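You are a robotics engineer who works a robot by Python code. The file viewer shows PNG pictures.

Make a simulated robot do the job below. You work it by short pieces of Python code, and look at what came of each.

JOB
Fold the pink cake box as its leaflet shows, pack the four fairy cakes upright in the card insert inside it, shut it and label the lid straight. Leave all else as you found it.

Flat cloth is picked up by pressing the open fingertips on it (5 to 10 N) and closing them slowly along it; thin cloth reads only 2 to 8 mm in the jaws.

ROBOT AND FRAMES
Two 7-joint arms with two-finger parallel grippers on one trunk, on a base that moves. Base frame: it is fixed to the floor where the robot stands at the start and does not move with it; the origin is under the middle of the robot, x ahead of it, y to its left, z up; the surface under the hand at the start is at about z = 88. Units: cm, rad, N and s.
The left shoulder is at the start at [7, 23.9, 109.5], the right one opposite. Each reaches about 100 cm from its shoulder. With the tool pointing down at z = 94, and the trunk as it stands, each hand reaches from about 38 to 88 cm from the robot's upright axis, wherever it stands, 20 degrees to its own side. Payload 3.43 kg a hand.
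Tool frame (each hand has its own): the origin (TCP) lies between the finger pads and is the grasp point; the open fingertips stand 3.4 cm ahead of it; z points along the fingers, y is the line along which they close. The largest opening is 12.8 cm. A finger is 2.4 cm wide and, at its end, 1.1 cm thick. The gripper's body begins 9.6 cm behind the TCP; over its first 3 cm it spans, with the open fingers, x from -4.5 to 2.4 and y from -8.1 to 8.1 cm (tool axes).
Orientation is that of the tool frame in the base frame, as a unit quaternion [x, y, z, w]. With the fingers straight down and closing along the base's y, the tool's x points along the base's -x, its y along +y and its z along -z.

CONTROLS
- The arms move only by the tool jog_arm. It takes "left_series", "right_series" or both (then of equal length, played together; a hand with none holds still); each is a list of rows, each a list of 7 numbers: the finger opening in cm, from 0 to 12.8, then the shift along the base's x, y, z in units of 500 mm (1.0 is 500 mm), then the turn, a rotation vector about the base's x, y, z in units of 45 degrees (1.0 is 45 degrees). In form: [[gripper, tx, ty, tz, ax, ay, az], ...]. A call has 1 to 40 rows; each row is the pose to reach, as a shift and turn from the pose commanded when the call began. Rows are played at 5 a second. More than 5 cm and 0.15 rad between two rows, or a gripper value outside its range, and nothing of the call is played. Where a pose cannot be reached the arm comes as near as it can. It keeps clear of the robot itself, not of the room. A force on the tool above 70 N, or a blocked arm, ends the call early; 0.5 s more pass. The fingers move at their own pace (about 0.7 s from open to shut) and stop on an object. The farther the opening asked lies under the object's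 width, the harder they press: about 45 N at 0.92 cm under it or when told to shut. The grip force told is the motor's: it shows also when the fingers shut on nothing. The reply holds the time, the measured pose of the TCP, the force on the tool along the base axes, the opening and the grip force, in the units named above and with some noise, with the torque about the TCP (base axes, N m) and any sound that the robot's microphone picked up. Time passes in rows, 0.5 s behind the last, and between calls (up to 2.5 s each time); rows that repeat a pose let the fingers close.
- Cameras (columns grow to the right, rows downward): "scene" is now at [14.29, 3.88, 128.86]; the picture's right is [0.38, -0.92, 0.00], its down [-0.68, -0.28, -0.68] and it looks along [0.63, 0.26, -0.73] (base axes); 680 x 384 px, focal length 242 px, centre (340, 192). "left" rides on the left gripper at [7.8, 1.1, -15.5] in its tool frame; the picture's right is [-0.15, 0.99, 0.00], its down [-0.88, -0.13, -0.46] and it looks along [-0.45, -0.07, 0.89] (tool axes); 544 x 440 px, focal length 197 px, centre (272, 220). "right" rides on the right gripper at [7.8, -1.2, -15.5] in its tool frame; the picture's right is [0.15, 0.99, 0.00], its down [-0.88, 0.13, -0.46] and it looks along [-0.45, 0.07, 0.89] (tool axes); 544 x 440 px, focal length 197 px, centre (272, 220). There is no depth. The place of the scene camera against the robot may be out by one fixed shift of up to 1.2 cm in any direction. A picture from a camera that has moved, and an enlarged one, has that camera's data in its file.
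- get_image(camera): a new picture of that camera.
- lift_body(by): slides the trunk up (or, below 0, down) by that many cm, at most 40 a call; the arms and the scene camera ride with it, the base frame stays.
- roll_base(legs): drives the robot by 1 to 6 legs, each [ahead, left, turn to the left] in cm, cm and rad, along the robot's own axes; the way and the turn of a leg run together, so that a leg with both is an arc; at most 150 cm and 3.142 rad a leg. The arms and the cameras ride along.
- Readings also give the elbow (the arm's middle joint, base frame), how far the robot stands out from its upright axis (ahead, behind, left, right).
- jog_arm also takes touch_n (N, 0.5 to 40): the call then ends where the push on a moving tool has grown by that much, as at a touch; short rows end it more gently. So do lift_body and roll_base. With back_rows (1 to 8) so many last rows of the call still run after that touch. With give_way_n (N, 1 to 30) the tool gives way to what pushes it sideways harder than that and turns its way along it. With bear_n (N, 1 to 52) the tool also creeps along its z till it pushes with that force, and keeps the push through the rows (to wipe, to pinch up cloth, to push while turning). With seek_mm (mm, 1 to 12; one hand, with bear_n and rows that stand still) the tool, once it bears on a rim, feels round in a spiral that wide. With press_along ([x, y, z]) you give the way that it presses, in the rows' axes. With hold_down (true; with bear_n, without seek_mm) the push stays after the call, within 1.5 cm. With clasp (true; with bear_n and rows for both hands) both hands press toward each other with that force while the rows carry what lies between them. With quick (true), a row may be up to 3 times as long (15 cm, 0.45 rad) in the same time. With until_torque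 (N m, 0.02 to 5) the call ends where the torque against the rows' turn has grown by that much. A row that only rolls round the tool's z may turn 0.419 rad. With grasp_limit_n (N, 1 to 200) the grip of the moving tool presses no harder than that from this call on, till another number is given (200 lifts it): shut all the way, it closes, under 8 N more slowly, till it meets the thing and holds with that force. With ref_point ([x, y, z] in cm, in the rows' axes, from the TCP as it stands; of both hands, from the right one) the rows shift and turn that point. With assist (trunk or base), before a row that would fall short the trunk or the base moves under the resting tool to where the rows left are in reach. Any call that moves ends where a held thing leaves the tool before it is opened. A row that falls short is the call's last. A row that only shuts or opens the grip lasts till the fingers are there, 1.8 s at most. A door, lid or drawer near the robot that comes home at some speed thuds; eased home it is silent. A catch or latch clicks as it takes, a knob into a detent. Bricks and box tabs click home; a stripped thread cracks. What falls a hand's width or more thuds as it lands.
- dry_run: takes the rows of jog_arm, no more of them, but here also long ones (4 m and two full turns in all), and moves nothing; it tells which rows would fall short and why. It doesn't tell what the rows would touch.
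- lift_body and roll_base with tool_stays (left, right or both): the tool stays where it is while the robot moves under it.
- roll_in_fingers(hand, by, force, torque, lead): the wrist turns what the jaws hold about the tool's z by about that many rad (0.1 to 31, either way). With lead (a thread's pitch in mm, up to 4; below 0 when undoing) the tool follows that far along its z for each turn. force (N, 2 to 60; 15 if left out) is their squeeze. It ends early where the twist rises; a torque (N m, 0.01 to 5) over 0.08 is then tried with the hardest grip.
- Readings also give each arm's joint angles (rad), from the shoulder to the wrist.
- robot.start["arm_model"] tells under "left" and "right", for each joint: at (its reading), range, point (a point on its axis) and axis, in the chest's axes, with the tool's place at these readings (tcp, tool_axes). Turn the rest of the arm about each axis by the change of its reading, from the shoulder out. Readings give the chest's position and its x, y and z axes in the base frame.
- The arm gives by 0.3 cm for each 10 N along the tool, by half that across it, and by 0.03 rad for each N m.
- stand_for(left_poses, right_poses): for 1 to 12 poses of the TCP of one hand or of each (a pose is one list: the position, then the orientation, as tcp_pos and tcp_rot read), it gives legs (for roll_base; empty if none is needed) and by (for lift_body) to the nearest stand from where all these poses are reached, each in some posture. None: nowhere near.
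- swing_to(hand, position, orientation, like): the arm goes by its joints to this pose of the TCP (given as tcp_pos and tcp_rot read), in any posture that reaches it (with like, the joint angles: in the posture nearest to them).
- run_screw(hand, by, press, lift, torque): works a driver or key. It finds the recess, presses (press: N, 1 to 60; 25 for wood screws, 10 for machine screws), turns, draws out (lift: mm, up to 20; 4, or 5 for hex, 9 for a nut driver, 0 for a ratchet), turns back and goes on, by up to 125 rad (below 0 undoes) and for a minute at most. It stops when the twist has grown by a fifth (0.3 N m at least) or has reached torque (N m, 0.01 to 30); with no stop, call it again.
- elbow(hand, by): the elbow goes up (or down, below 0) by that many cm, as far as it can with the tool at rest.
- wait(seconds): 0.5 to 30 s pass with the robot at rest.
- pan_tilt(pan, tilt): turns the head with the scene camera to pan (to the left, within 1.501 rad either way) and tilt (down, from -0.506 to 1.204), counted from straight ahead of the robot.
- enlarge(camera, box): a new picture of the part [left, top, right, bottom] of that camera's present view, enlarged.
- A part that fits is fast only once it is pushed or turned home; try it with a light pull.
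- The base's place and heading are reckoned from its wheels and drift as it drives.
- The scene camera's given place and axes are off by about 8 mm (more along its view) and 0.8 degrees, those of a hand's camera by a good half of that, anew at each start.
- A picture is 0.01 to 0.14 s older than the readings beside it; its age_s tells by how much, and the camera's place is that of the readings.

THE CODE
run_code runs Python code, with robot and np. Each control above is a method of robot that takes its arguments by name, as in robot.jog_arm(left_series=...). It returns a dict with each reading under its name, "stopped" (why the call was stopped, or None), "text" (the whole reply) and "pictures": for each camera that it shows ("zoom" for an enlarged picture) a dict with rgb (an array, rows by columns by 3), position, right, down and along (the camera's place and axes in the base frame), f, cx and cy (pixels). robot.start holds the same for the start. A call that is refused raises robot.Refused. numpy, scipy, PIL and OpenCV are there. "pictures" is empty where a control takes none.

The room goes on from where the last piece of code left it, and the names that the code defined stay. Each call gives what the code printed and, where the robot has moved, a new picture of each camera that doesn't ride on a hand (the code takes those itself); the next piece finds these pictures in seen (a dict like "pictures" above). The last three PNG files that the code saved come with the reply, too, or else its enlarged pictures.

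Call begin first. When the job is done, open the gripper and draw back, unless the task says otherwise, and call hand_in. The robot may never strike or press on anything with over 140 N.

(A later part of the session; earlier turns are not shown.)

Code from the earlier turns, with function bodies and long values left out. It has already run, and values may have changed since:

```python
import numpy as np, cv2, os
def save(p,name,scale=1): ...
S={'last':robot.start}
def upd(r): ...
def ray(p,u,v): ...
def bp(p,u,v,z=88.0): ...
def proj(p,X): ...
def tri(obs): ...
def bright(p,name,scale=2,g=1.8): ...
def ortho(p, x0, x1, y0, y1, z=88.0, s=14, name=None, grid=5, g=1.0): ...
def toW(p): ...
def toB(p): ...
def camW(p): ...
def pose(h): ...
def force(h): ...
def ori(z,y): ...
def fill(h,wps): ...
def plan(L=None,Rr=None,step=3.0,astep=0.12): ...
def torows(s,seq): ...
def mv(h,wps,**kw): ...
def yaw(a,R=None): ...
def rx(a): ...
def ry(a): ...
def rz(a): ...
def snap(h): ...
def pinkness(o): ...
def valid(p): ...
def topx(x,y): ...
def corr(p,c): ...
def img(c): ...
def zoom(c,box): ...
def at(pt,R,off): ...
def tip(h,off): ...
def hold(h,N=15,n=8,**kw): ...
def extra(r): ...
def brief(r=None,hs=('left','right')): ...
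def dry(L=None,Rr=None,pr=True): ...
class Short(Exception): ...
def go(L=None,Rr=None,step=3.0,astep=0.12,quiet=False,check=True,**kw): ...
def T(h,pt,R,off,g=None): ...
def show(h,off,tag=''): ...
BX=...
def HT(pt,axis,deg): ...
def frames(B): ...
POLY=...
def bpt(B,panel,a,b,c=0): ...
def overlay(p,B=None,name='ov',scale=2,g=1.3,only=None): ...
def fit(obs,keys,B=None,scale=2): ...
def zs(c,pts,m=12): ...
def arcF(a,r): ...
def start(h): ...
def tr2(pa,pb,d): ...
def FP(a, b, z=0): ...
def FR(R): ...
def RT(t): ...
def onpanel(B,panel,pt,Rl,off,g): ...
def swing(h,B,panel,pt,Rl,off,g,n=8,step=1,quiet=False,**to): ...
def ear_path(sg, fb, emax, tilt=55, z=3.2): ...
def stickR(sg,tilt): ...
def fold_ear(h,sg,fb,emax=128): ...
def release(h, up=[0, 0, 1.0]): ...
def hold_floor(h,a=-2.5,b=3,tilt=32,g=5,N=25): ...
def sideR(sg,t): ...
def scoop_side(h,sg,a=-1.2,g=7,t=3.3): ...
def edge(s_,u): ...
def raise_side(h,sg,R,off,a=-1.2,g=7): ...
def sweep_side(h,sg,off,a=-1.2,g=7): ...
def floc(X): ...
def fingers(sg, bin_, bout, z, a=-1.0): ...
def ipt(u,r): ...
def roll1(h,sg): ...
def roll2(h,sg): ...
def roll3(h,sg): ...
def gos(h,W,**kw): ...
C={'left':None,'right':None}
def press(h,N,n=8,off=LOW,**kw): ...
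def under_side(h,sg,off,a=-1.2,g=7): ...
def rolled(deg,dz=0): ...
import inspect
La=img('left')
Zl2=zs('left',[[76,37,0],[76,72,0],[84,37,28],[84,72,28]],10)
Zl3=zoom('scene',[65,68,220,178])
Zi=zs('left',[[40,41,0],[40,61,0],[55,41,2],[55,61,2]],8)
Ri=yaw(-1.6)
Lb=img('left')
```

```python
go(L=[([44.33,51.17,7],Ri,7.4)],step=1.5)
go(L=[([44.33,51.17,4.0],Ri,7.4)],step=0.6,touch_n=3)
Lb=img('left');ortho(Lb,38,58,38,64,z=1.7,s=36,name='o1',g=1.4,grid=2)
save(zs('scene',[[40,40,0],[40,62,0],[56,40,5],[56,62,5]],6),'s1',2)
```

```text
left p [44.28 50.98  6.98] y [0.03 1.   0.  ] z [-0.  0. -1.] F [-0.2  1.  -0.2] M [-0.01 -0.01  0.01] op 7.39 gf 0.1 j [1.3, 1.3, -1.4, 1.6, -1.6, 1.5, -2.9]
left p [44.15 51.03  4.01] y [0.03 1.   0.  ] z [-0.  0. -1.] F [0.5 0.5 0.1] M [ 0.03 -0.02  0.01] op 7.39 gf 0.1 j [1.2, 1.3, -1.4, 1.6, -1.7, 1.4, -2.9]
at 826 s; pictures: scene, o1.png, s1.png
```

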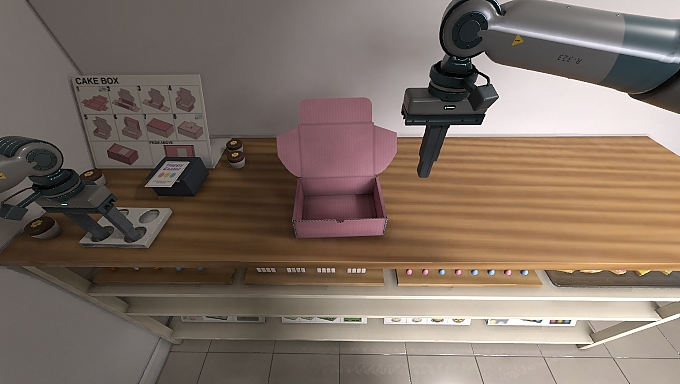

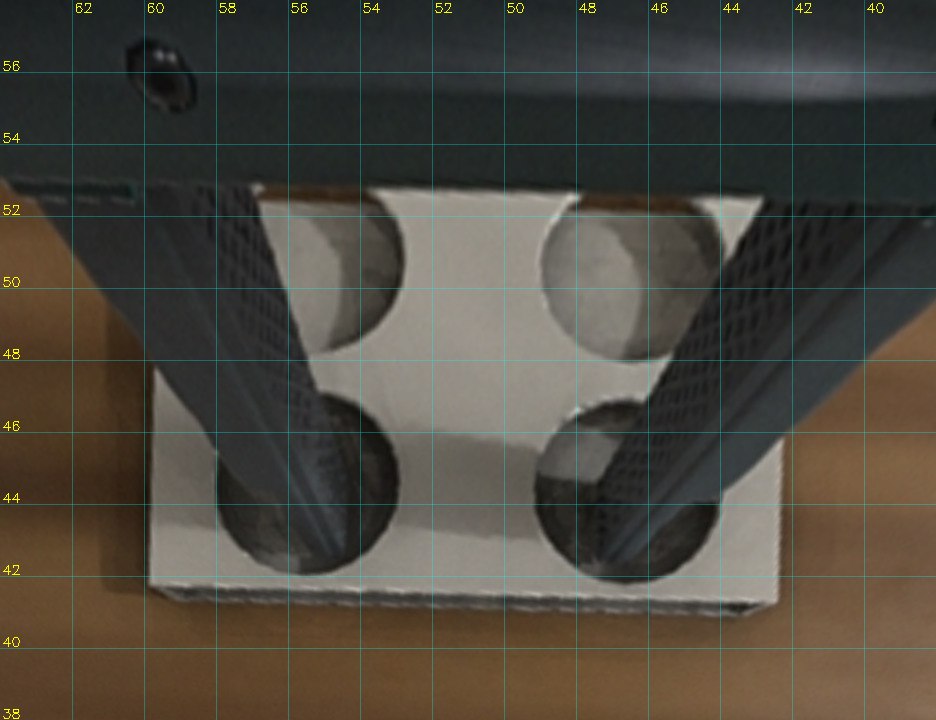

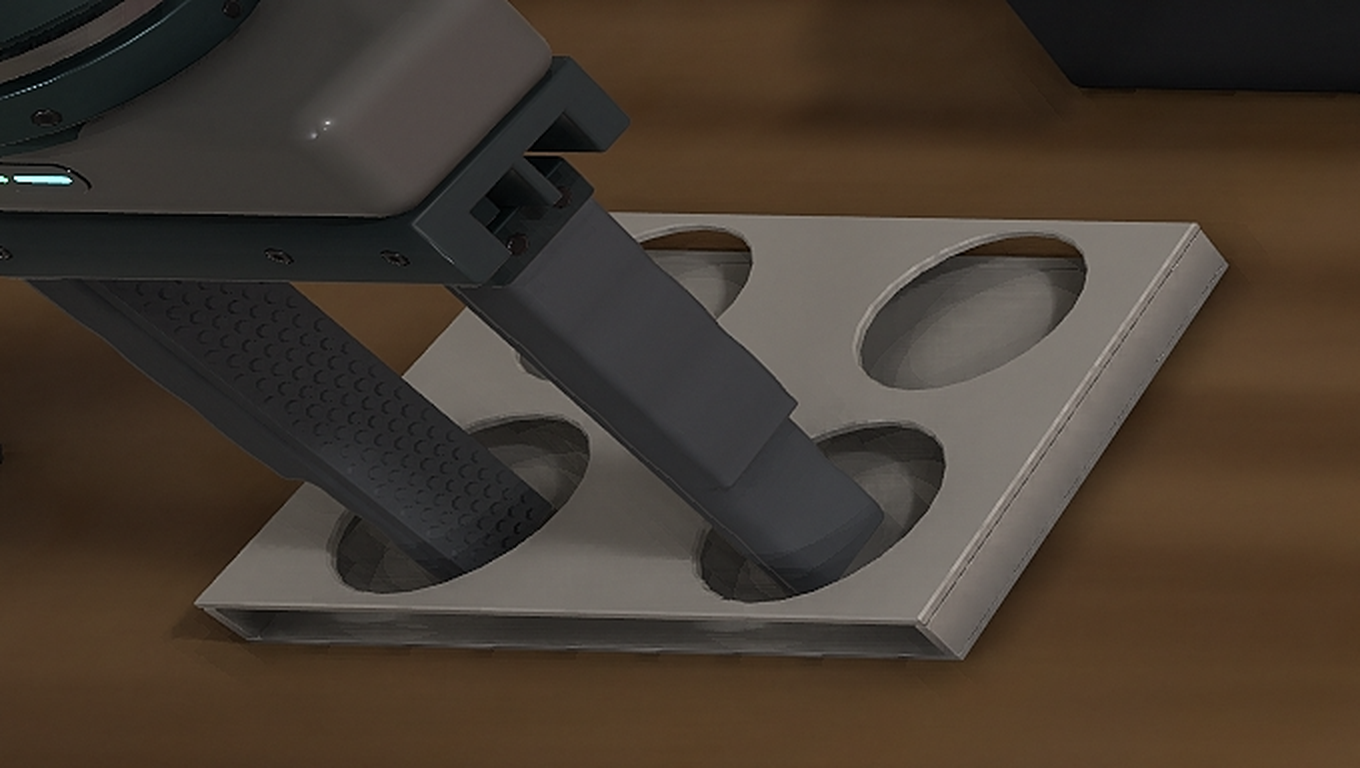

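```python
C['left']=None
go(L=[([44.45,51.0,4.0],Ri,7.4)],step=0.5)
p,R=start('left')[:2]
go(L=[(p,R,5.5),(p,R,3.0),(p,R,3.0),(p,R,3.0),(p,R,3.0)],grasp_limit_n=10)
go(L=[(p+[0,0,4],R,3.0)],step=0.7)
save(zs('scene',[[40,40,0],[40,62,0],[56,40,9],[56,62,9]],6),'s1',2)
Lb=img('left');ortho(Lb,38,58,38,64,z=5.7,s=36,name='o1',g=1.4,grid=2)
```

```text
left p [44.48 51.01  3.78] y [0.03 1.   0.  ] z [-0.  0. -1.] F [-0.1  0.1  0.3] M [0.08 0.02 0.01] op 7.39 gf 0.0 j [1.2, 1.3, -1.4, 1.6, -1.7, 1.4, -2.9]
left p [44.48 50.98  3.83] y [ 0.03  1.   -0.01] z [-0.   -0.01 -1.  ] F [0.7 0.  0.3] M [-0.02 -0.01  0.01] op 3.91 gf 6.9 j [1.2, 1.3, -1.4, 1.6, -1.7, 1.4, -2.9]
left p [44.58 51.11  7.97] y [ 0.03  1.   -0.01] z [ 0.   -0.01 -1.  ] F [ 0.   0.  -0.5] M [ 0.01 -0.01 -0.01] op 3.91 gf 7.3 j [1.3, 1.3, -1.3, 1.6, -1.6, 1.5, -2.9]
at 832 s; pictures: scene, s1.png, o1.png
```

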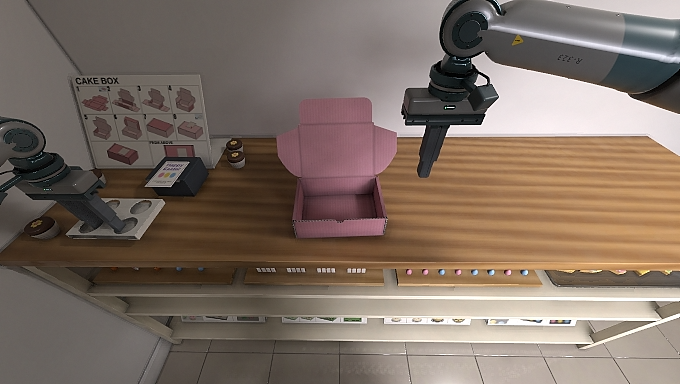

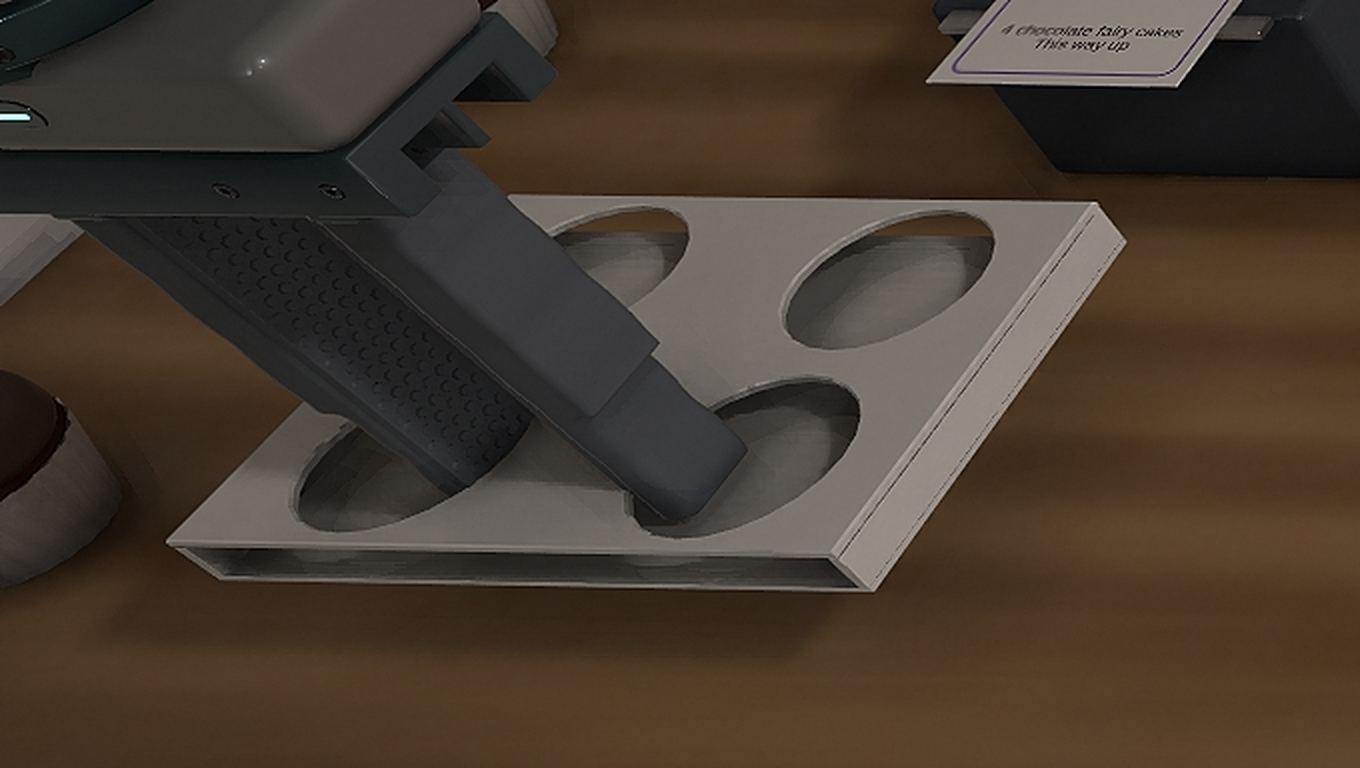

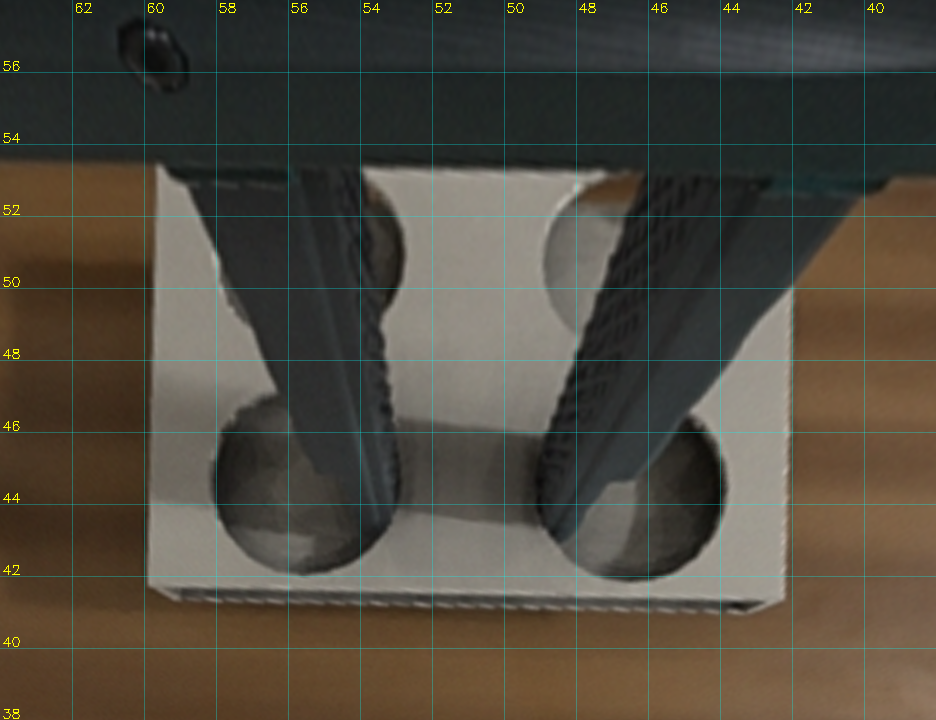

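```python
go(L=[([44.5,51,16],Ri,3.0),([44.5,20,16],yaw(0),3.0)],step=2.5)
Ps=zoom('scene',[250,90,490,250]);overlay(Ps,BX,'s1')
Pr=zs('right',[FP(-9,-13,0),FP(9,-13,8),FP(-9,13,8),FP(9,13,8),FP(-9,-13,8)],8);overlay(Pr,BX,'r1',g=1.8)
print(POLY)
```

```text
left p [44.65 20.   15.96] y [ 0.01  1.   -0.01] z [-0.   -0.01 -1.  ] F [-0.   0.3  0.4] M [ 0.02 -0.01  0.  ] op 3.91 gf 7.3 j [1.5, 0.9, -1.4, 2.0, -1.5, 1.7, -2.1]
{'floor': [(-7.65, -11.6), (7.65, -11.6), (7.65, 11.6), (-7.65, 11.6)], 'front': [(-7.65, -11.25), (-14.9, -11.25), (-14.9, -1.05), (-13.9, 0), (-14.9, 1.05), (-14.9, 11.25), (-7.65, 11.25)], 'back': [(7.65, -11.25), (14.95, -11.25), (14.95, 11.25), (7.65, 11.25)], 'lid': [(14.95, -10.45), (29.8, -10.45), (29.8, 10.45), (14.95, 10.45)], 'tuck': [(29.8, -10), (34.8, -10), (36.1, -9.4), (36.6, -8), (36.6, 8), (36.1, 9.4), (34.8, 10), (29.8, 10)], 'ebl': [(7.95, 11.25), (7.95, 18.45), (13.2, 18.45), (14.5, 16.1), (14.75, 11.25)], 'efl': [(-7.95, 11.25), (-7.95, 18.45), (-13.2, 18.45), (-14.5, 16.1), (-14.75, 11.25)], 'wl': [(15.2, 10.45), (15.7, 12.1), (17.7, 14.2), (21.5, 16.85), (27.1, 16.85), (29.2, 10.45)], 'sl': [(-7.8, 11.6), (-7.8, 18.9), (7.8, 18.9), (7.8, 11.6)], 'tl': [(-7.45, 18.9), (-7.45, 19.6), (7.45, 19.6), (7.45, 18.9)], 'il': [(-7.4, 19.6), (-7.12, 26.7), (7.12, 26.7), (7.4, 19.6)], 'ebr': [(7.95, -11.25), (7.95, -18.45), (13.2, -18.45), (14.5, -16.1), (14.75, -11.25)], 'efr': [(-7.95, -11.25), (-7.95, -18.45), (-13.2, -18.45), (-14.5, -16.1), (-14.75, -11.25)], 'wr': [(15.2, -10.45), (15.7, -12.1), (17.7, -14.2), (21.5, -16.85), (27.1, -16.85), (29.2, -10.45)], 'sr': [(-7.8, -11.6), (-7.8, -18.9), (7.8, -18.9), (7.8, -11.6)], 'tr': [(-7.45, -18.9), (-7.45, -19.6), (7.45, -19.6), (7.45, -18.9)], 'ir': [(-7.4, -19.6), (-7.12, -26.7), (7.12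, -26.7), (7.4, -19.6)]}
at 836 s; pictures: scene, s1.png, r1.png
```

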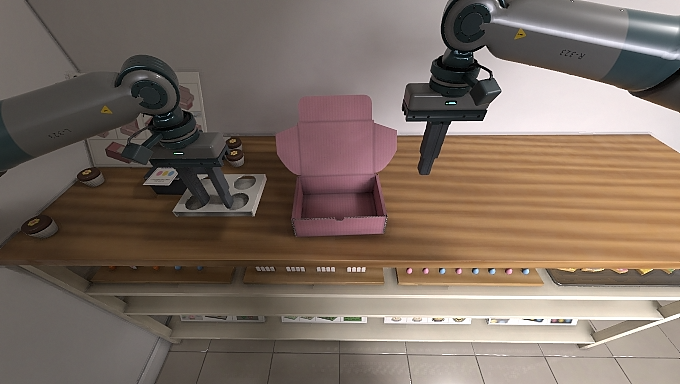

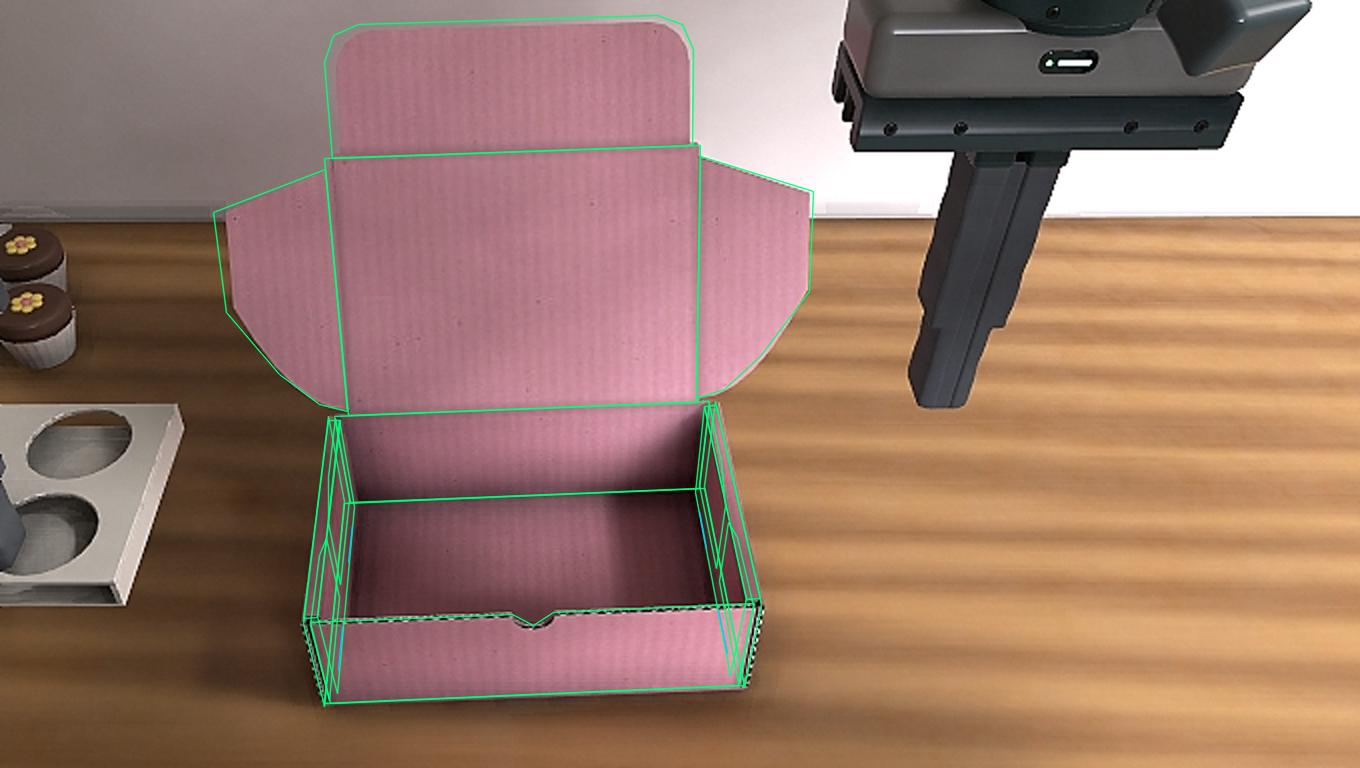

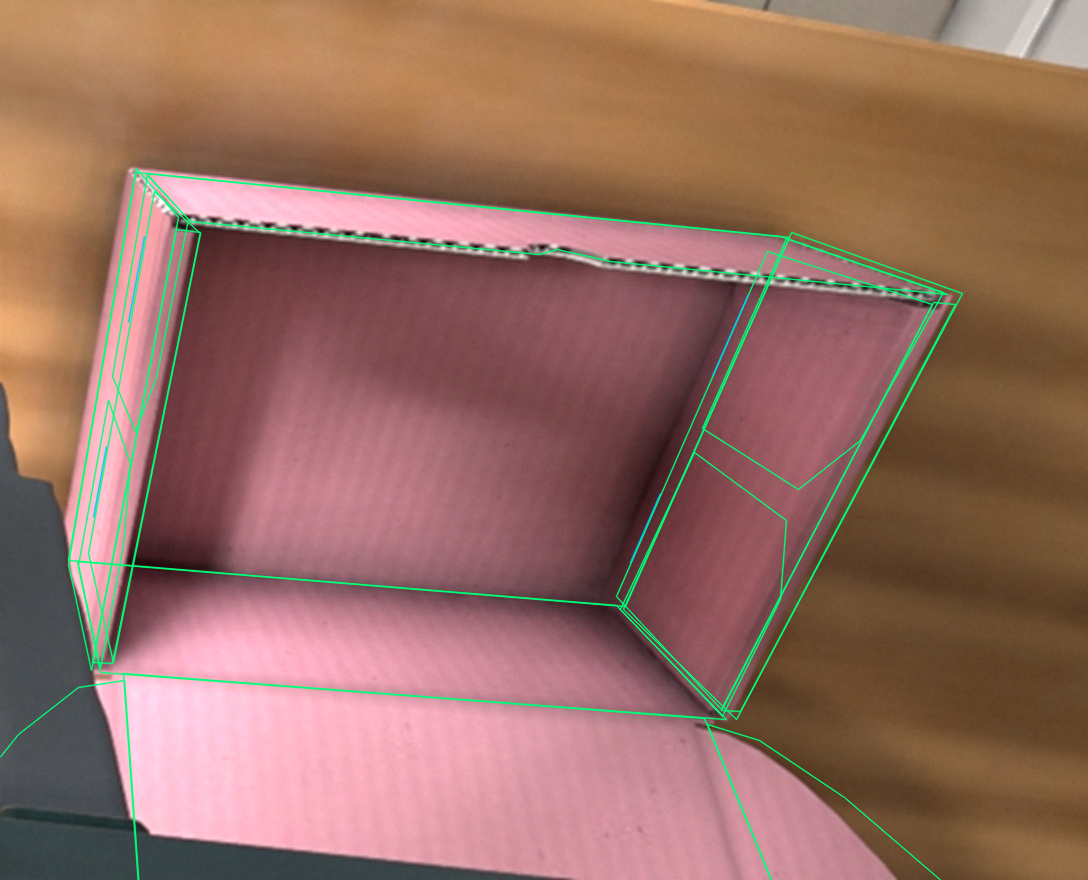

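```python
BX['y']=-7.35
Rb=FR(yaw(0))
go(L=[(FP(-3.2,0,16),Rb,3.0),(FP(-2.7,0,12.5),Rb,3.0)],Rr=[([45,-32,24],yaw(0),0),([45,-32,24],yaw(0),0)],step=2.5)
save(zoom('scene',[250,90,490,250]),'s1',2)
Lb=img('left');bright(Lb,'l1',2,1.5)
```

```text
left p [49.71 -7.34 12.25] y [-0.05  1.   -0.  ] z [ 0.01 -0.   -1.  ] F [ 0.1  0.4 -0.5] M [-0.02  0.    0.  ] op 3.91 gf 6.6 j [1.5, 0.3, -1.4, 1.7, -1.7, 1.7, -1.7]
right p [ 44.95 -32.17  23.95] y [-0.  1.  0.] z [ 0.  0. -1.] F [0.2 0.8 0.5] M [-0.06 -0.02  0.03] op 0.02 gf 33.7 j [1.7, 0.8, -1.5, 2.0, -1.4, 1.7, -2.0]
at 840 s; pictures: scene, s1.png, l1.png
```

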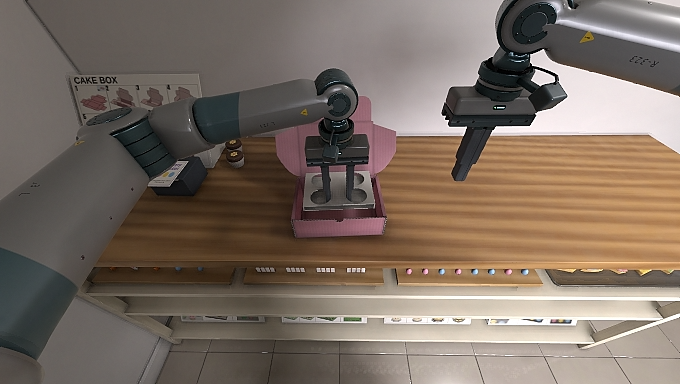

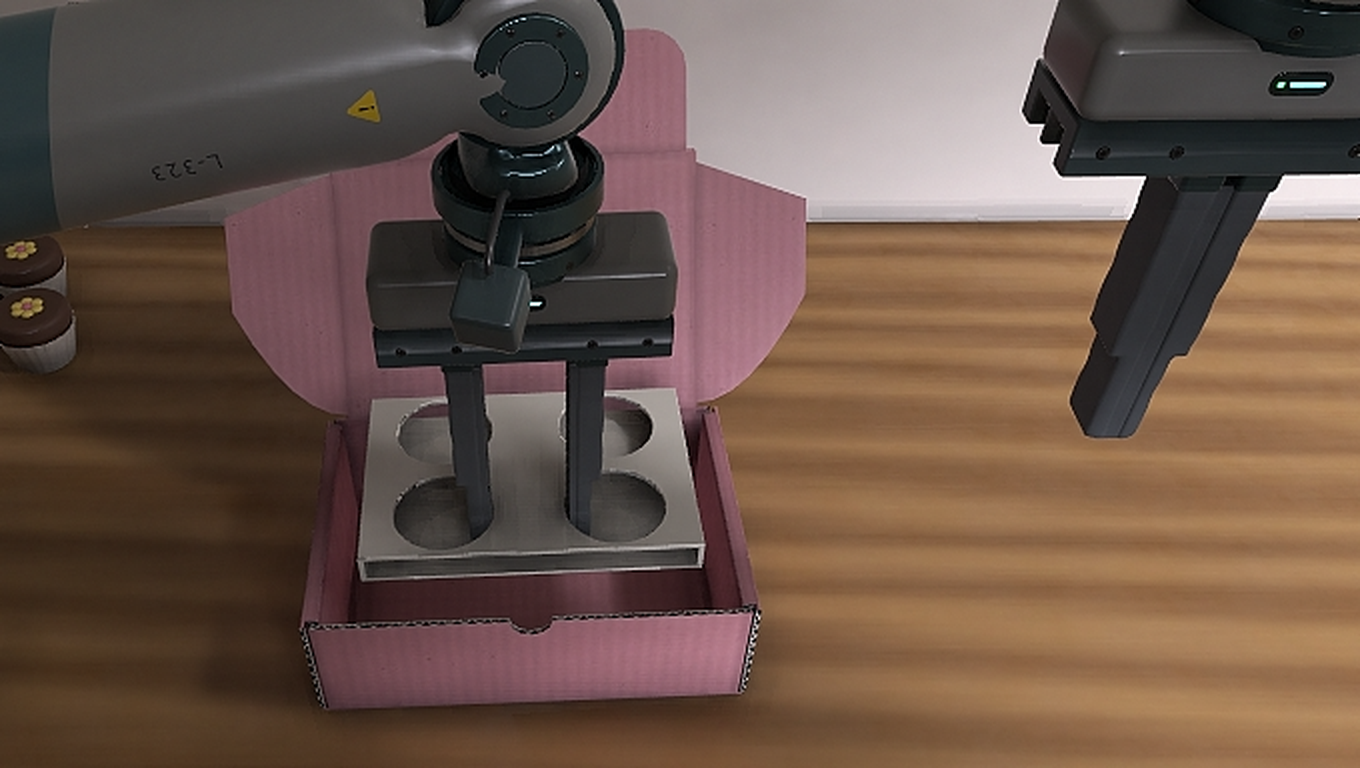

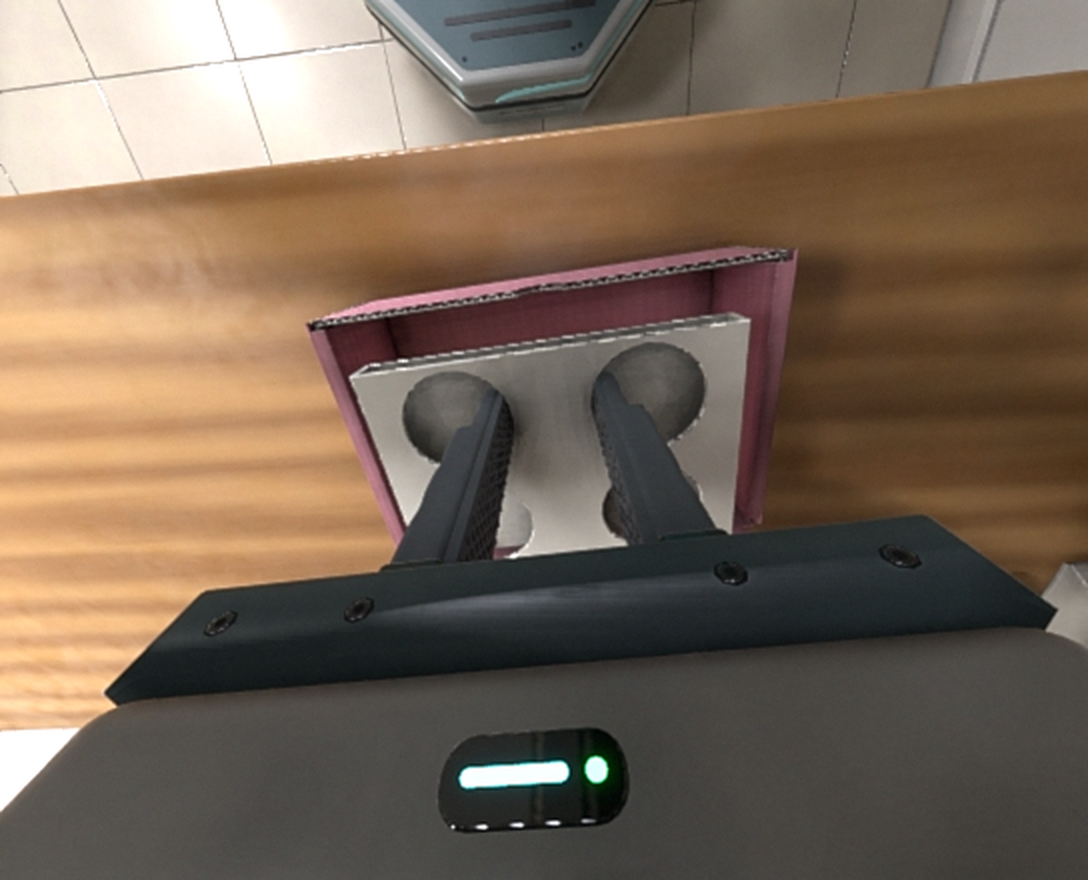

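```python
go(L=[(FP(-2.65,0,7),Rb,3.0)],step=0.8,touch_n=3)
go(L=[(FP(-2.6,0,4.2),Rb,3.0)],step=0.4,touch_n=2.5)
print(floc(pose('left')[0]))
save(zoom('scene',[250,90,490,250]),'s1',2)
Lb=img('left');bright(Lb,'l1',2,1.5)
```

```text
left p [49.72 -7.56  7.18] y [-0.05  1.   -0.  ] z [ 0. -0. -1.] F [ 0.1 -0.2  0.5] M [0.01 0.03 0.02] op 3.91 gf 6.8 j [1.4, 0.3, -1.5, 1.7, -1.7, 1.6, -1.7]
left p [49.81 -7.61  4.36] y [-0.05  1.   -0.  ] z [ 0. -0. -1.] F [-0.2 -0.4 -0.4] M [0.   0.02 0.06] op 3.9 gf 6.8 j [1.4, 0.3, -1.5, 1.7, -1.8, 1.6, -1.7]
[-2.59755264 -0.13094257  4.36      ]
at 845 s; pictures: scene, s1.png, l1.png
```

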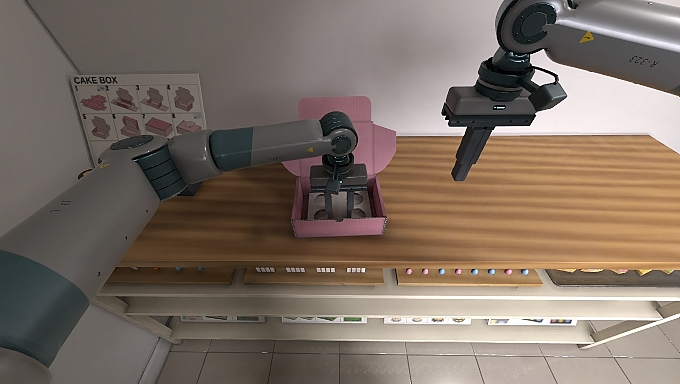

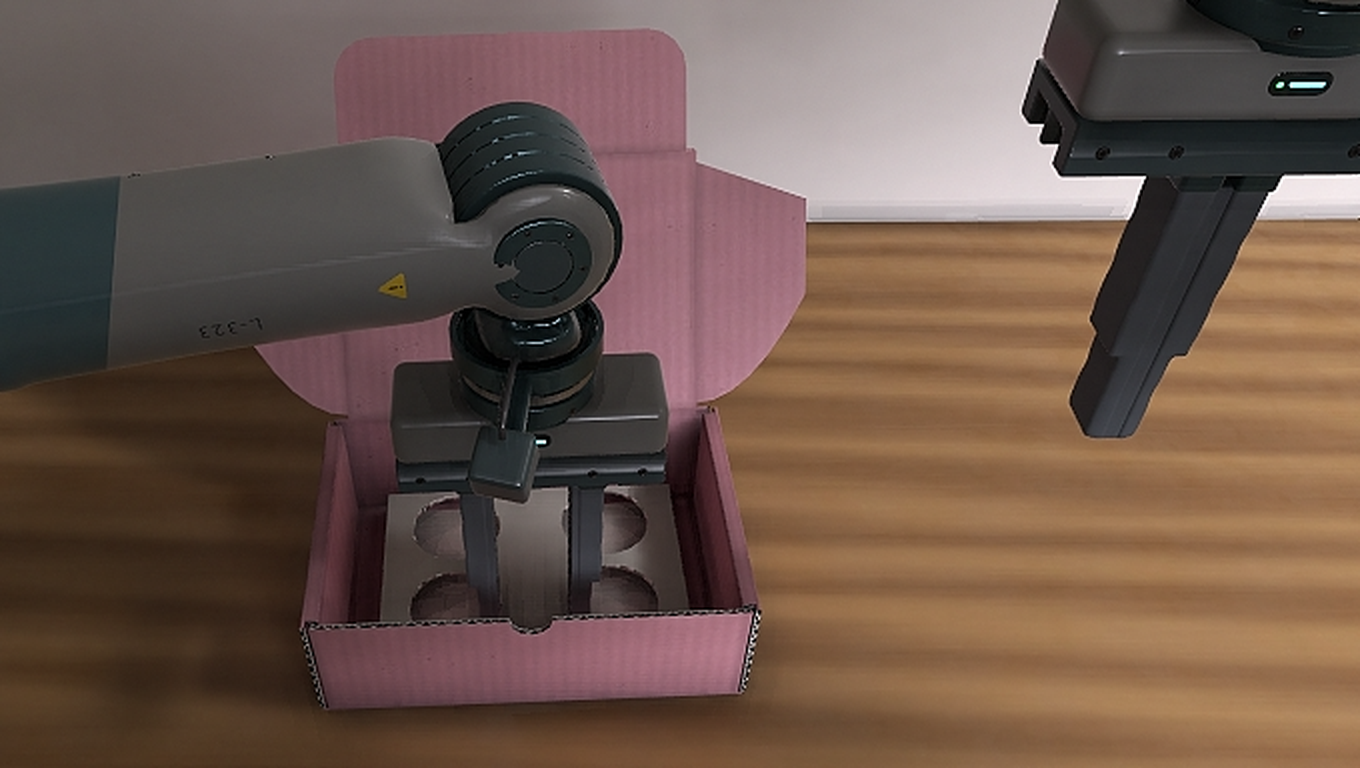

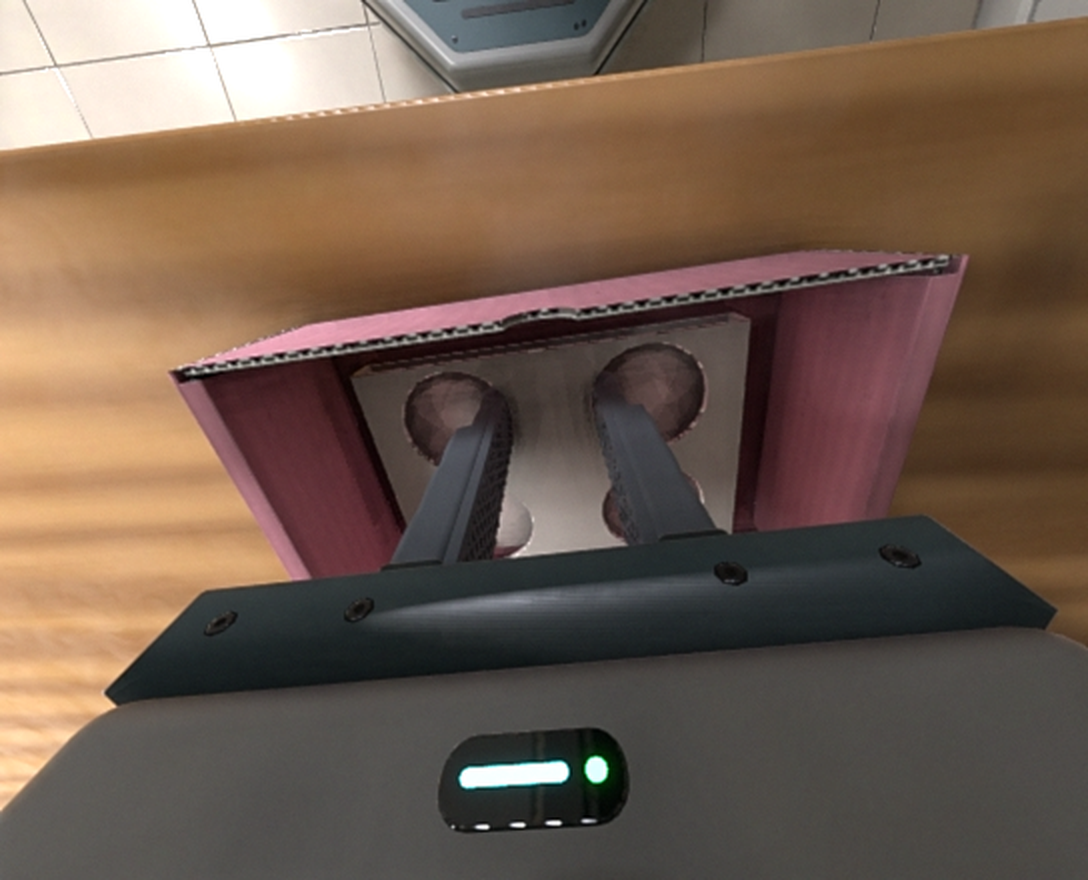

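```python
go(L=[(FP(-2.6,0,3.85),Rb,3.0)],step=0.15,touch_n=2)
p,R=pose('left');C['left']=None
go(L=[(p,R,5.5),(p,R,7),(p,R,7)])
go(L=[(p+[0,0,4],R,7),(FP(-4,0,15),Rb,9)],step=1.5)
Lb=img('left');ortho(Lb,42,63,-21,7,z=2.0,s=36,name='o1',g=2,grid=2)
save(zoom('scene',[250,90,490,250]),'s1',2)
```

```text
left p [49.83 -7.43  4.2 ] y [-0.05  1.    0.  ] z [ 0.  0. -1.] F [-0.3 -0.3 -0.1] M [-0.03  0.01 -0.01] op 3.9 gf 7.0 j [1.4, 0.3, -1.5, 1.7, -1.8, 1.6, -1.7]
STOPPED: stopped in row 3 (left hand): the force on the tool changed by as much as was asked; the commanded pose now li
left p [49.85 -7.48  4.2 ] y [-0.05  1.    0.  ] z [-0.  0. -1.] F [-0.3  1.1 -0.9] M [-0.02  0.03  0.01] op 7.01 gf 0.1 j [1.4, 0.3, -1.5, 1.7, -1.8, 1.6, -1.7]
left p [48.42 -7.71 14.93] y [-0.05  1.    0.  ] z [ 0.  0. -1.] F [-0.3 -0.5  0.4] M [-0.   -0.02  0.  ] op 8.99 gf 0.0 j [1.5, 0.3, -1.4, 1.7, -1.6, 1.7, -1.7]
at 850 s; pictures: scene, o1.png, s1.png
```

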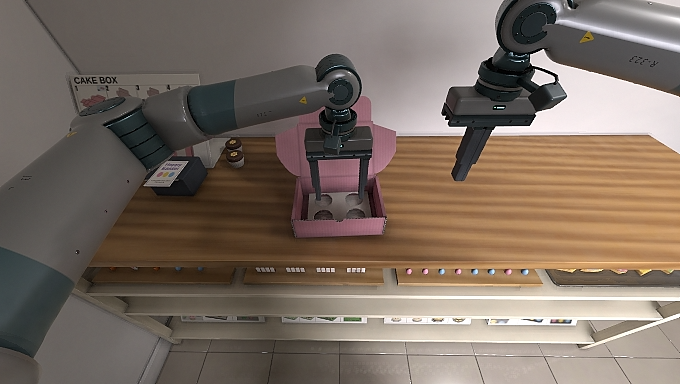

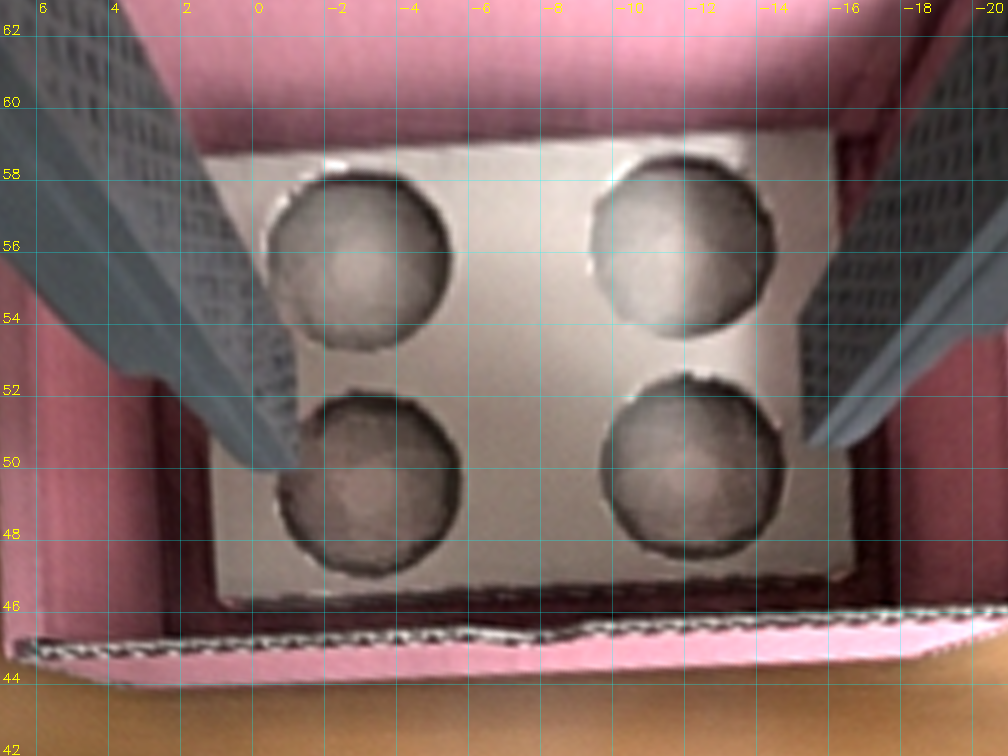

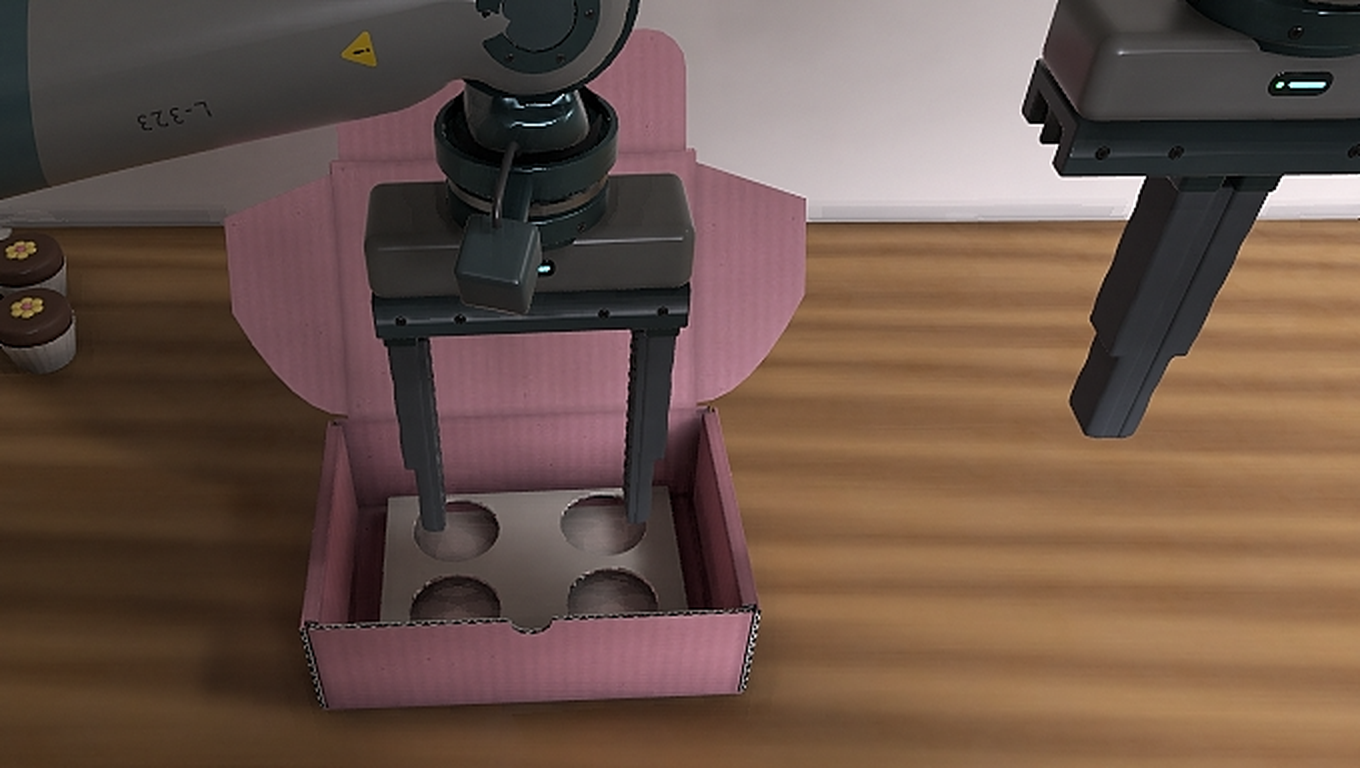

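```python
go(L=[(FP(-6,0,21),Rb,9),([46,16,22],yaw(0),9)],Rr=[([43,-40,24],yaw(0),0),([42,-46,24],yaw(0),0)])
r=upd(robot.roll_base(legs=[[7,8,0]]));C={'left':None,'right':None};brief(r)
print(r['robot x, y, heading'],toW(r['robot x, y, heading'][:2]+[88]),r['stands out'],toW(r['left_elbow']))
go(L=[([66,26,16],ry(-20)*yaw(0),9)])
La=img('left');bright(La,'l1',2,1.5)
Sa=zs('scene',[[72,24,0],[72,36,0],[88,24,6],[88,36,6]],6);bright(Sa,'s1',2,1.4)
```

```text
left p [46.01 15.86 21.85] y [-0.  1. -0.] z [-0. -0. -1.] F [-0.4 -0.8 -0.5] M [ 0.01 -0.01 -0.01] op 8.99 gf 0.0 j [1.6, 0.8, -1.4, 2.0, -1.5, 1.8, -2.0]
right p [ 42.09 -46.08  23.92] y [-0.  1.  0.] z [ 0.  0. -1.] F [ 0.5 -0.   0.6] M [-0.02 -0.03  0.03] op 0.02 gf 33.7 j [1.7, 1.1, -1.4, 2.0, -1.4, 1.8, -2.2]
left p [52.9  23.98 21.87] y [-0.  1.  0.] z [-0.  0. -1.] F [-1.2  0.4 -1.2] M [-0.01 -0.03  0.01] op 8.99 gf 0.0 j [1.6, 0.8, -1.4, 2.0, -1.5, 1.8, -2.0]
right p [ 49.22 -38.01  23.84] y [-0.  1.  0.] z [ 0.  0. -1.] F [ 0.2 -0.3  0.2] M [-0.03  0.02 -0.02] op 0.02 gf 34.0 j [1.7, 1.1, -1.4, 2.0, -1.4, 1.8, -2.2]
[2.19, -18.46, 0.228] [-1.77372133 -0.19055876  0.        ] [59.9, 29.9, 60.9, 69.1] [36.23927005 52.882552   38.03      ]
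left p [66.04 26.02 15.97] y [ 0.  1. -0.] z [ 0.34 -0.   -0.94] F [0.8 0.9 0.2] M [ 0.02 -0.    0.  ] op 8.99 gf 0.0 j [1.5, 0.8, -1.4, 1.8, -1.9, 1.5, -2.1]
at 857 s; pictures: scene, l1.png, s1.png
```

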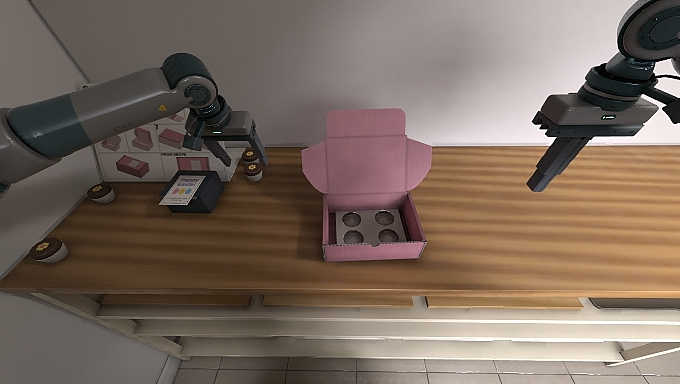

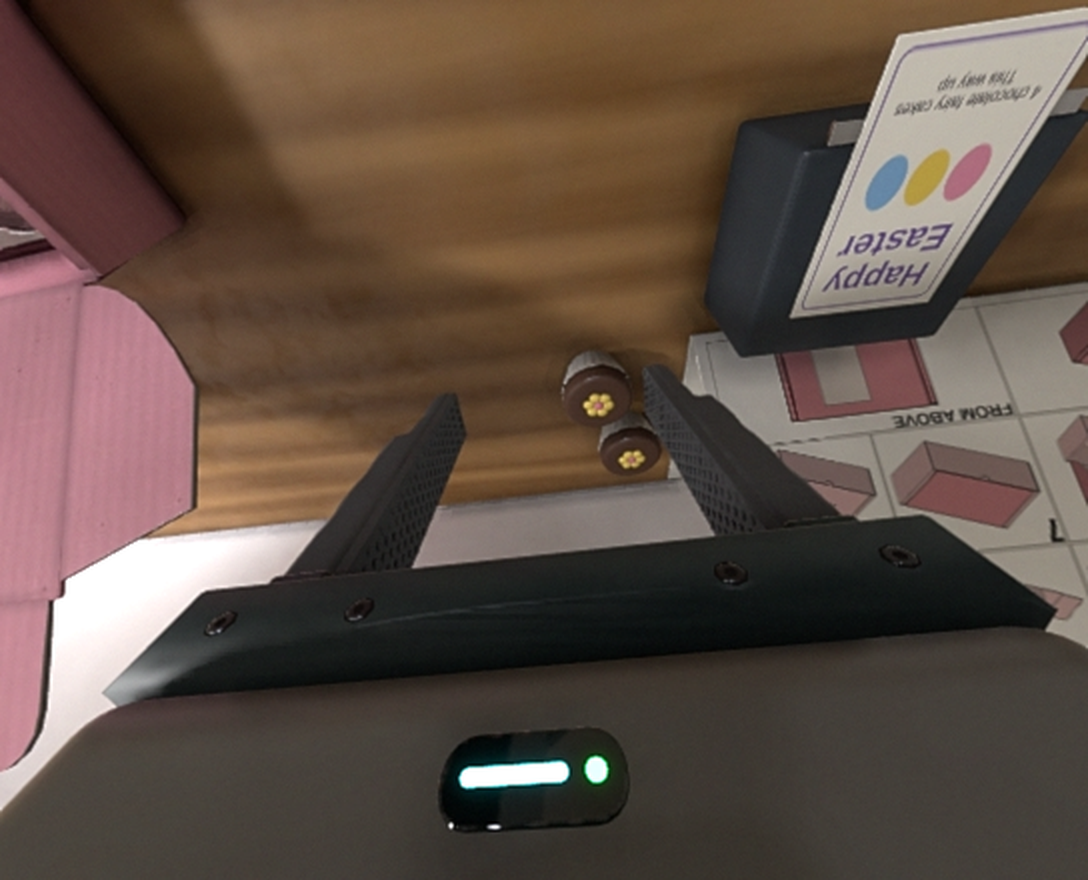

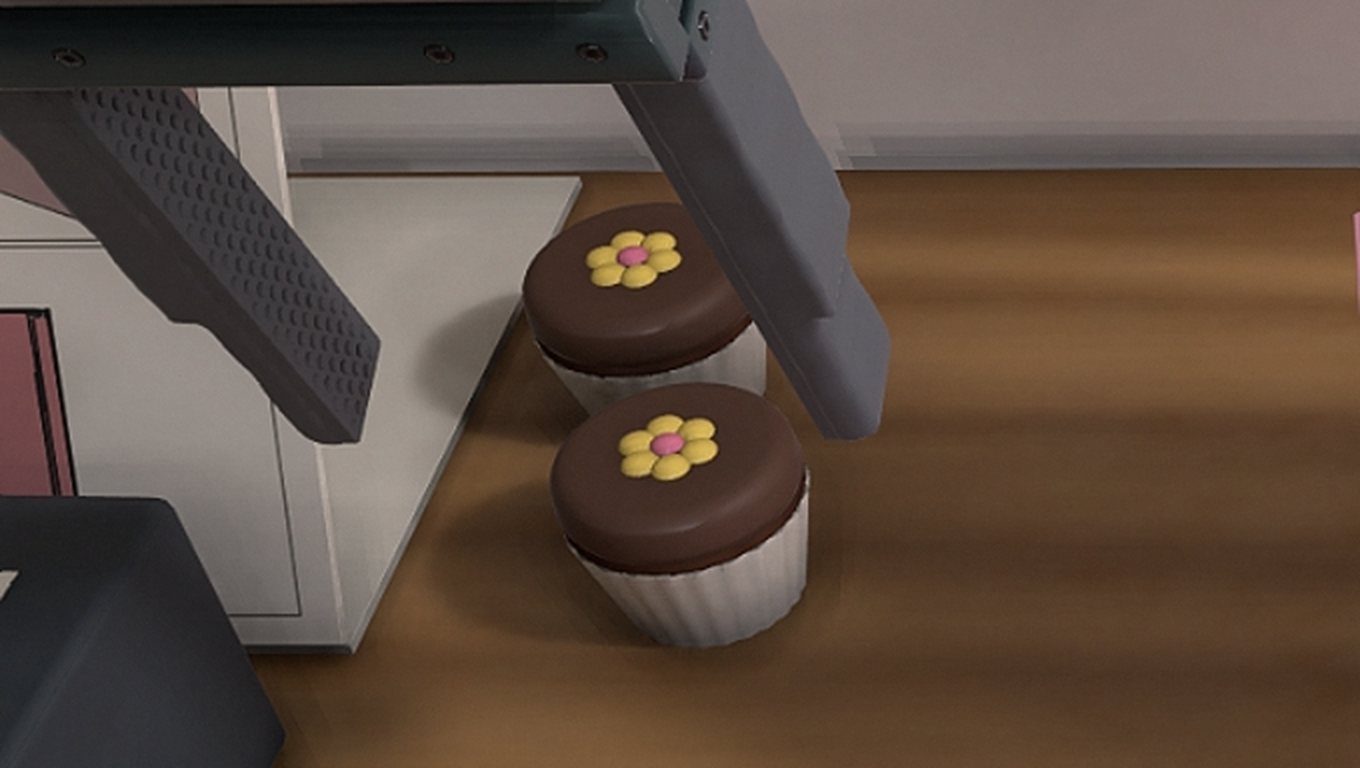

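```python
def flowers(p,mina=3):
    a=p['rgb'].astype(float);hsv=cv2.cvtColor(p['rgb'],cv2.COLOR_RGB2HSV)
    m=((hsv[...,0]>=18)&(hsv[...,0]<=32)&(hsv[...,1]>110)&(a[...,1]>0.72*a[...,0])).astype(np.uint8)
    return m
Za=zs('left',[[72,24,0],[72,38,0],[88,24,6],[88,38,6]],6);bright(Za,'l1',2,1.5)
go(L=[([72,17,13],rz(50)*ry(-25)*yaw(0),9)])
Zb=zs('left',[[72,24,0],[72,38,0],[88,24,6],[88,38,6],[72,38,6],[88,24,0]],6);bright(Zb,'l2',2,1.5)
Sb=zs('scene',[[72,24,0],[72,36,0],[88,24,6],[88,36,6]],6);bright(Sb,'s1',2,1.4)
```

```text
left p [72.01 16.84 13.  ] y [-0.76  0.64 -0.  ] z [ 0.27  0.32 -0.91] F [0.6 0.3 0.6] M [ 0.01 -0.02  0.01] op 8.99 gf 0.1 j [1.5, 0.4, -1.4, 1.5, -2.1, 1.8, -1.3]
at 859 s; pictures: scene, l1.png, l2.png, s1.png
```

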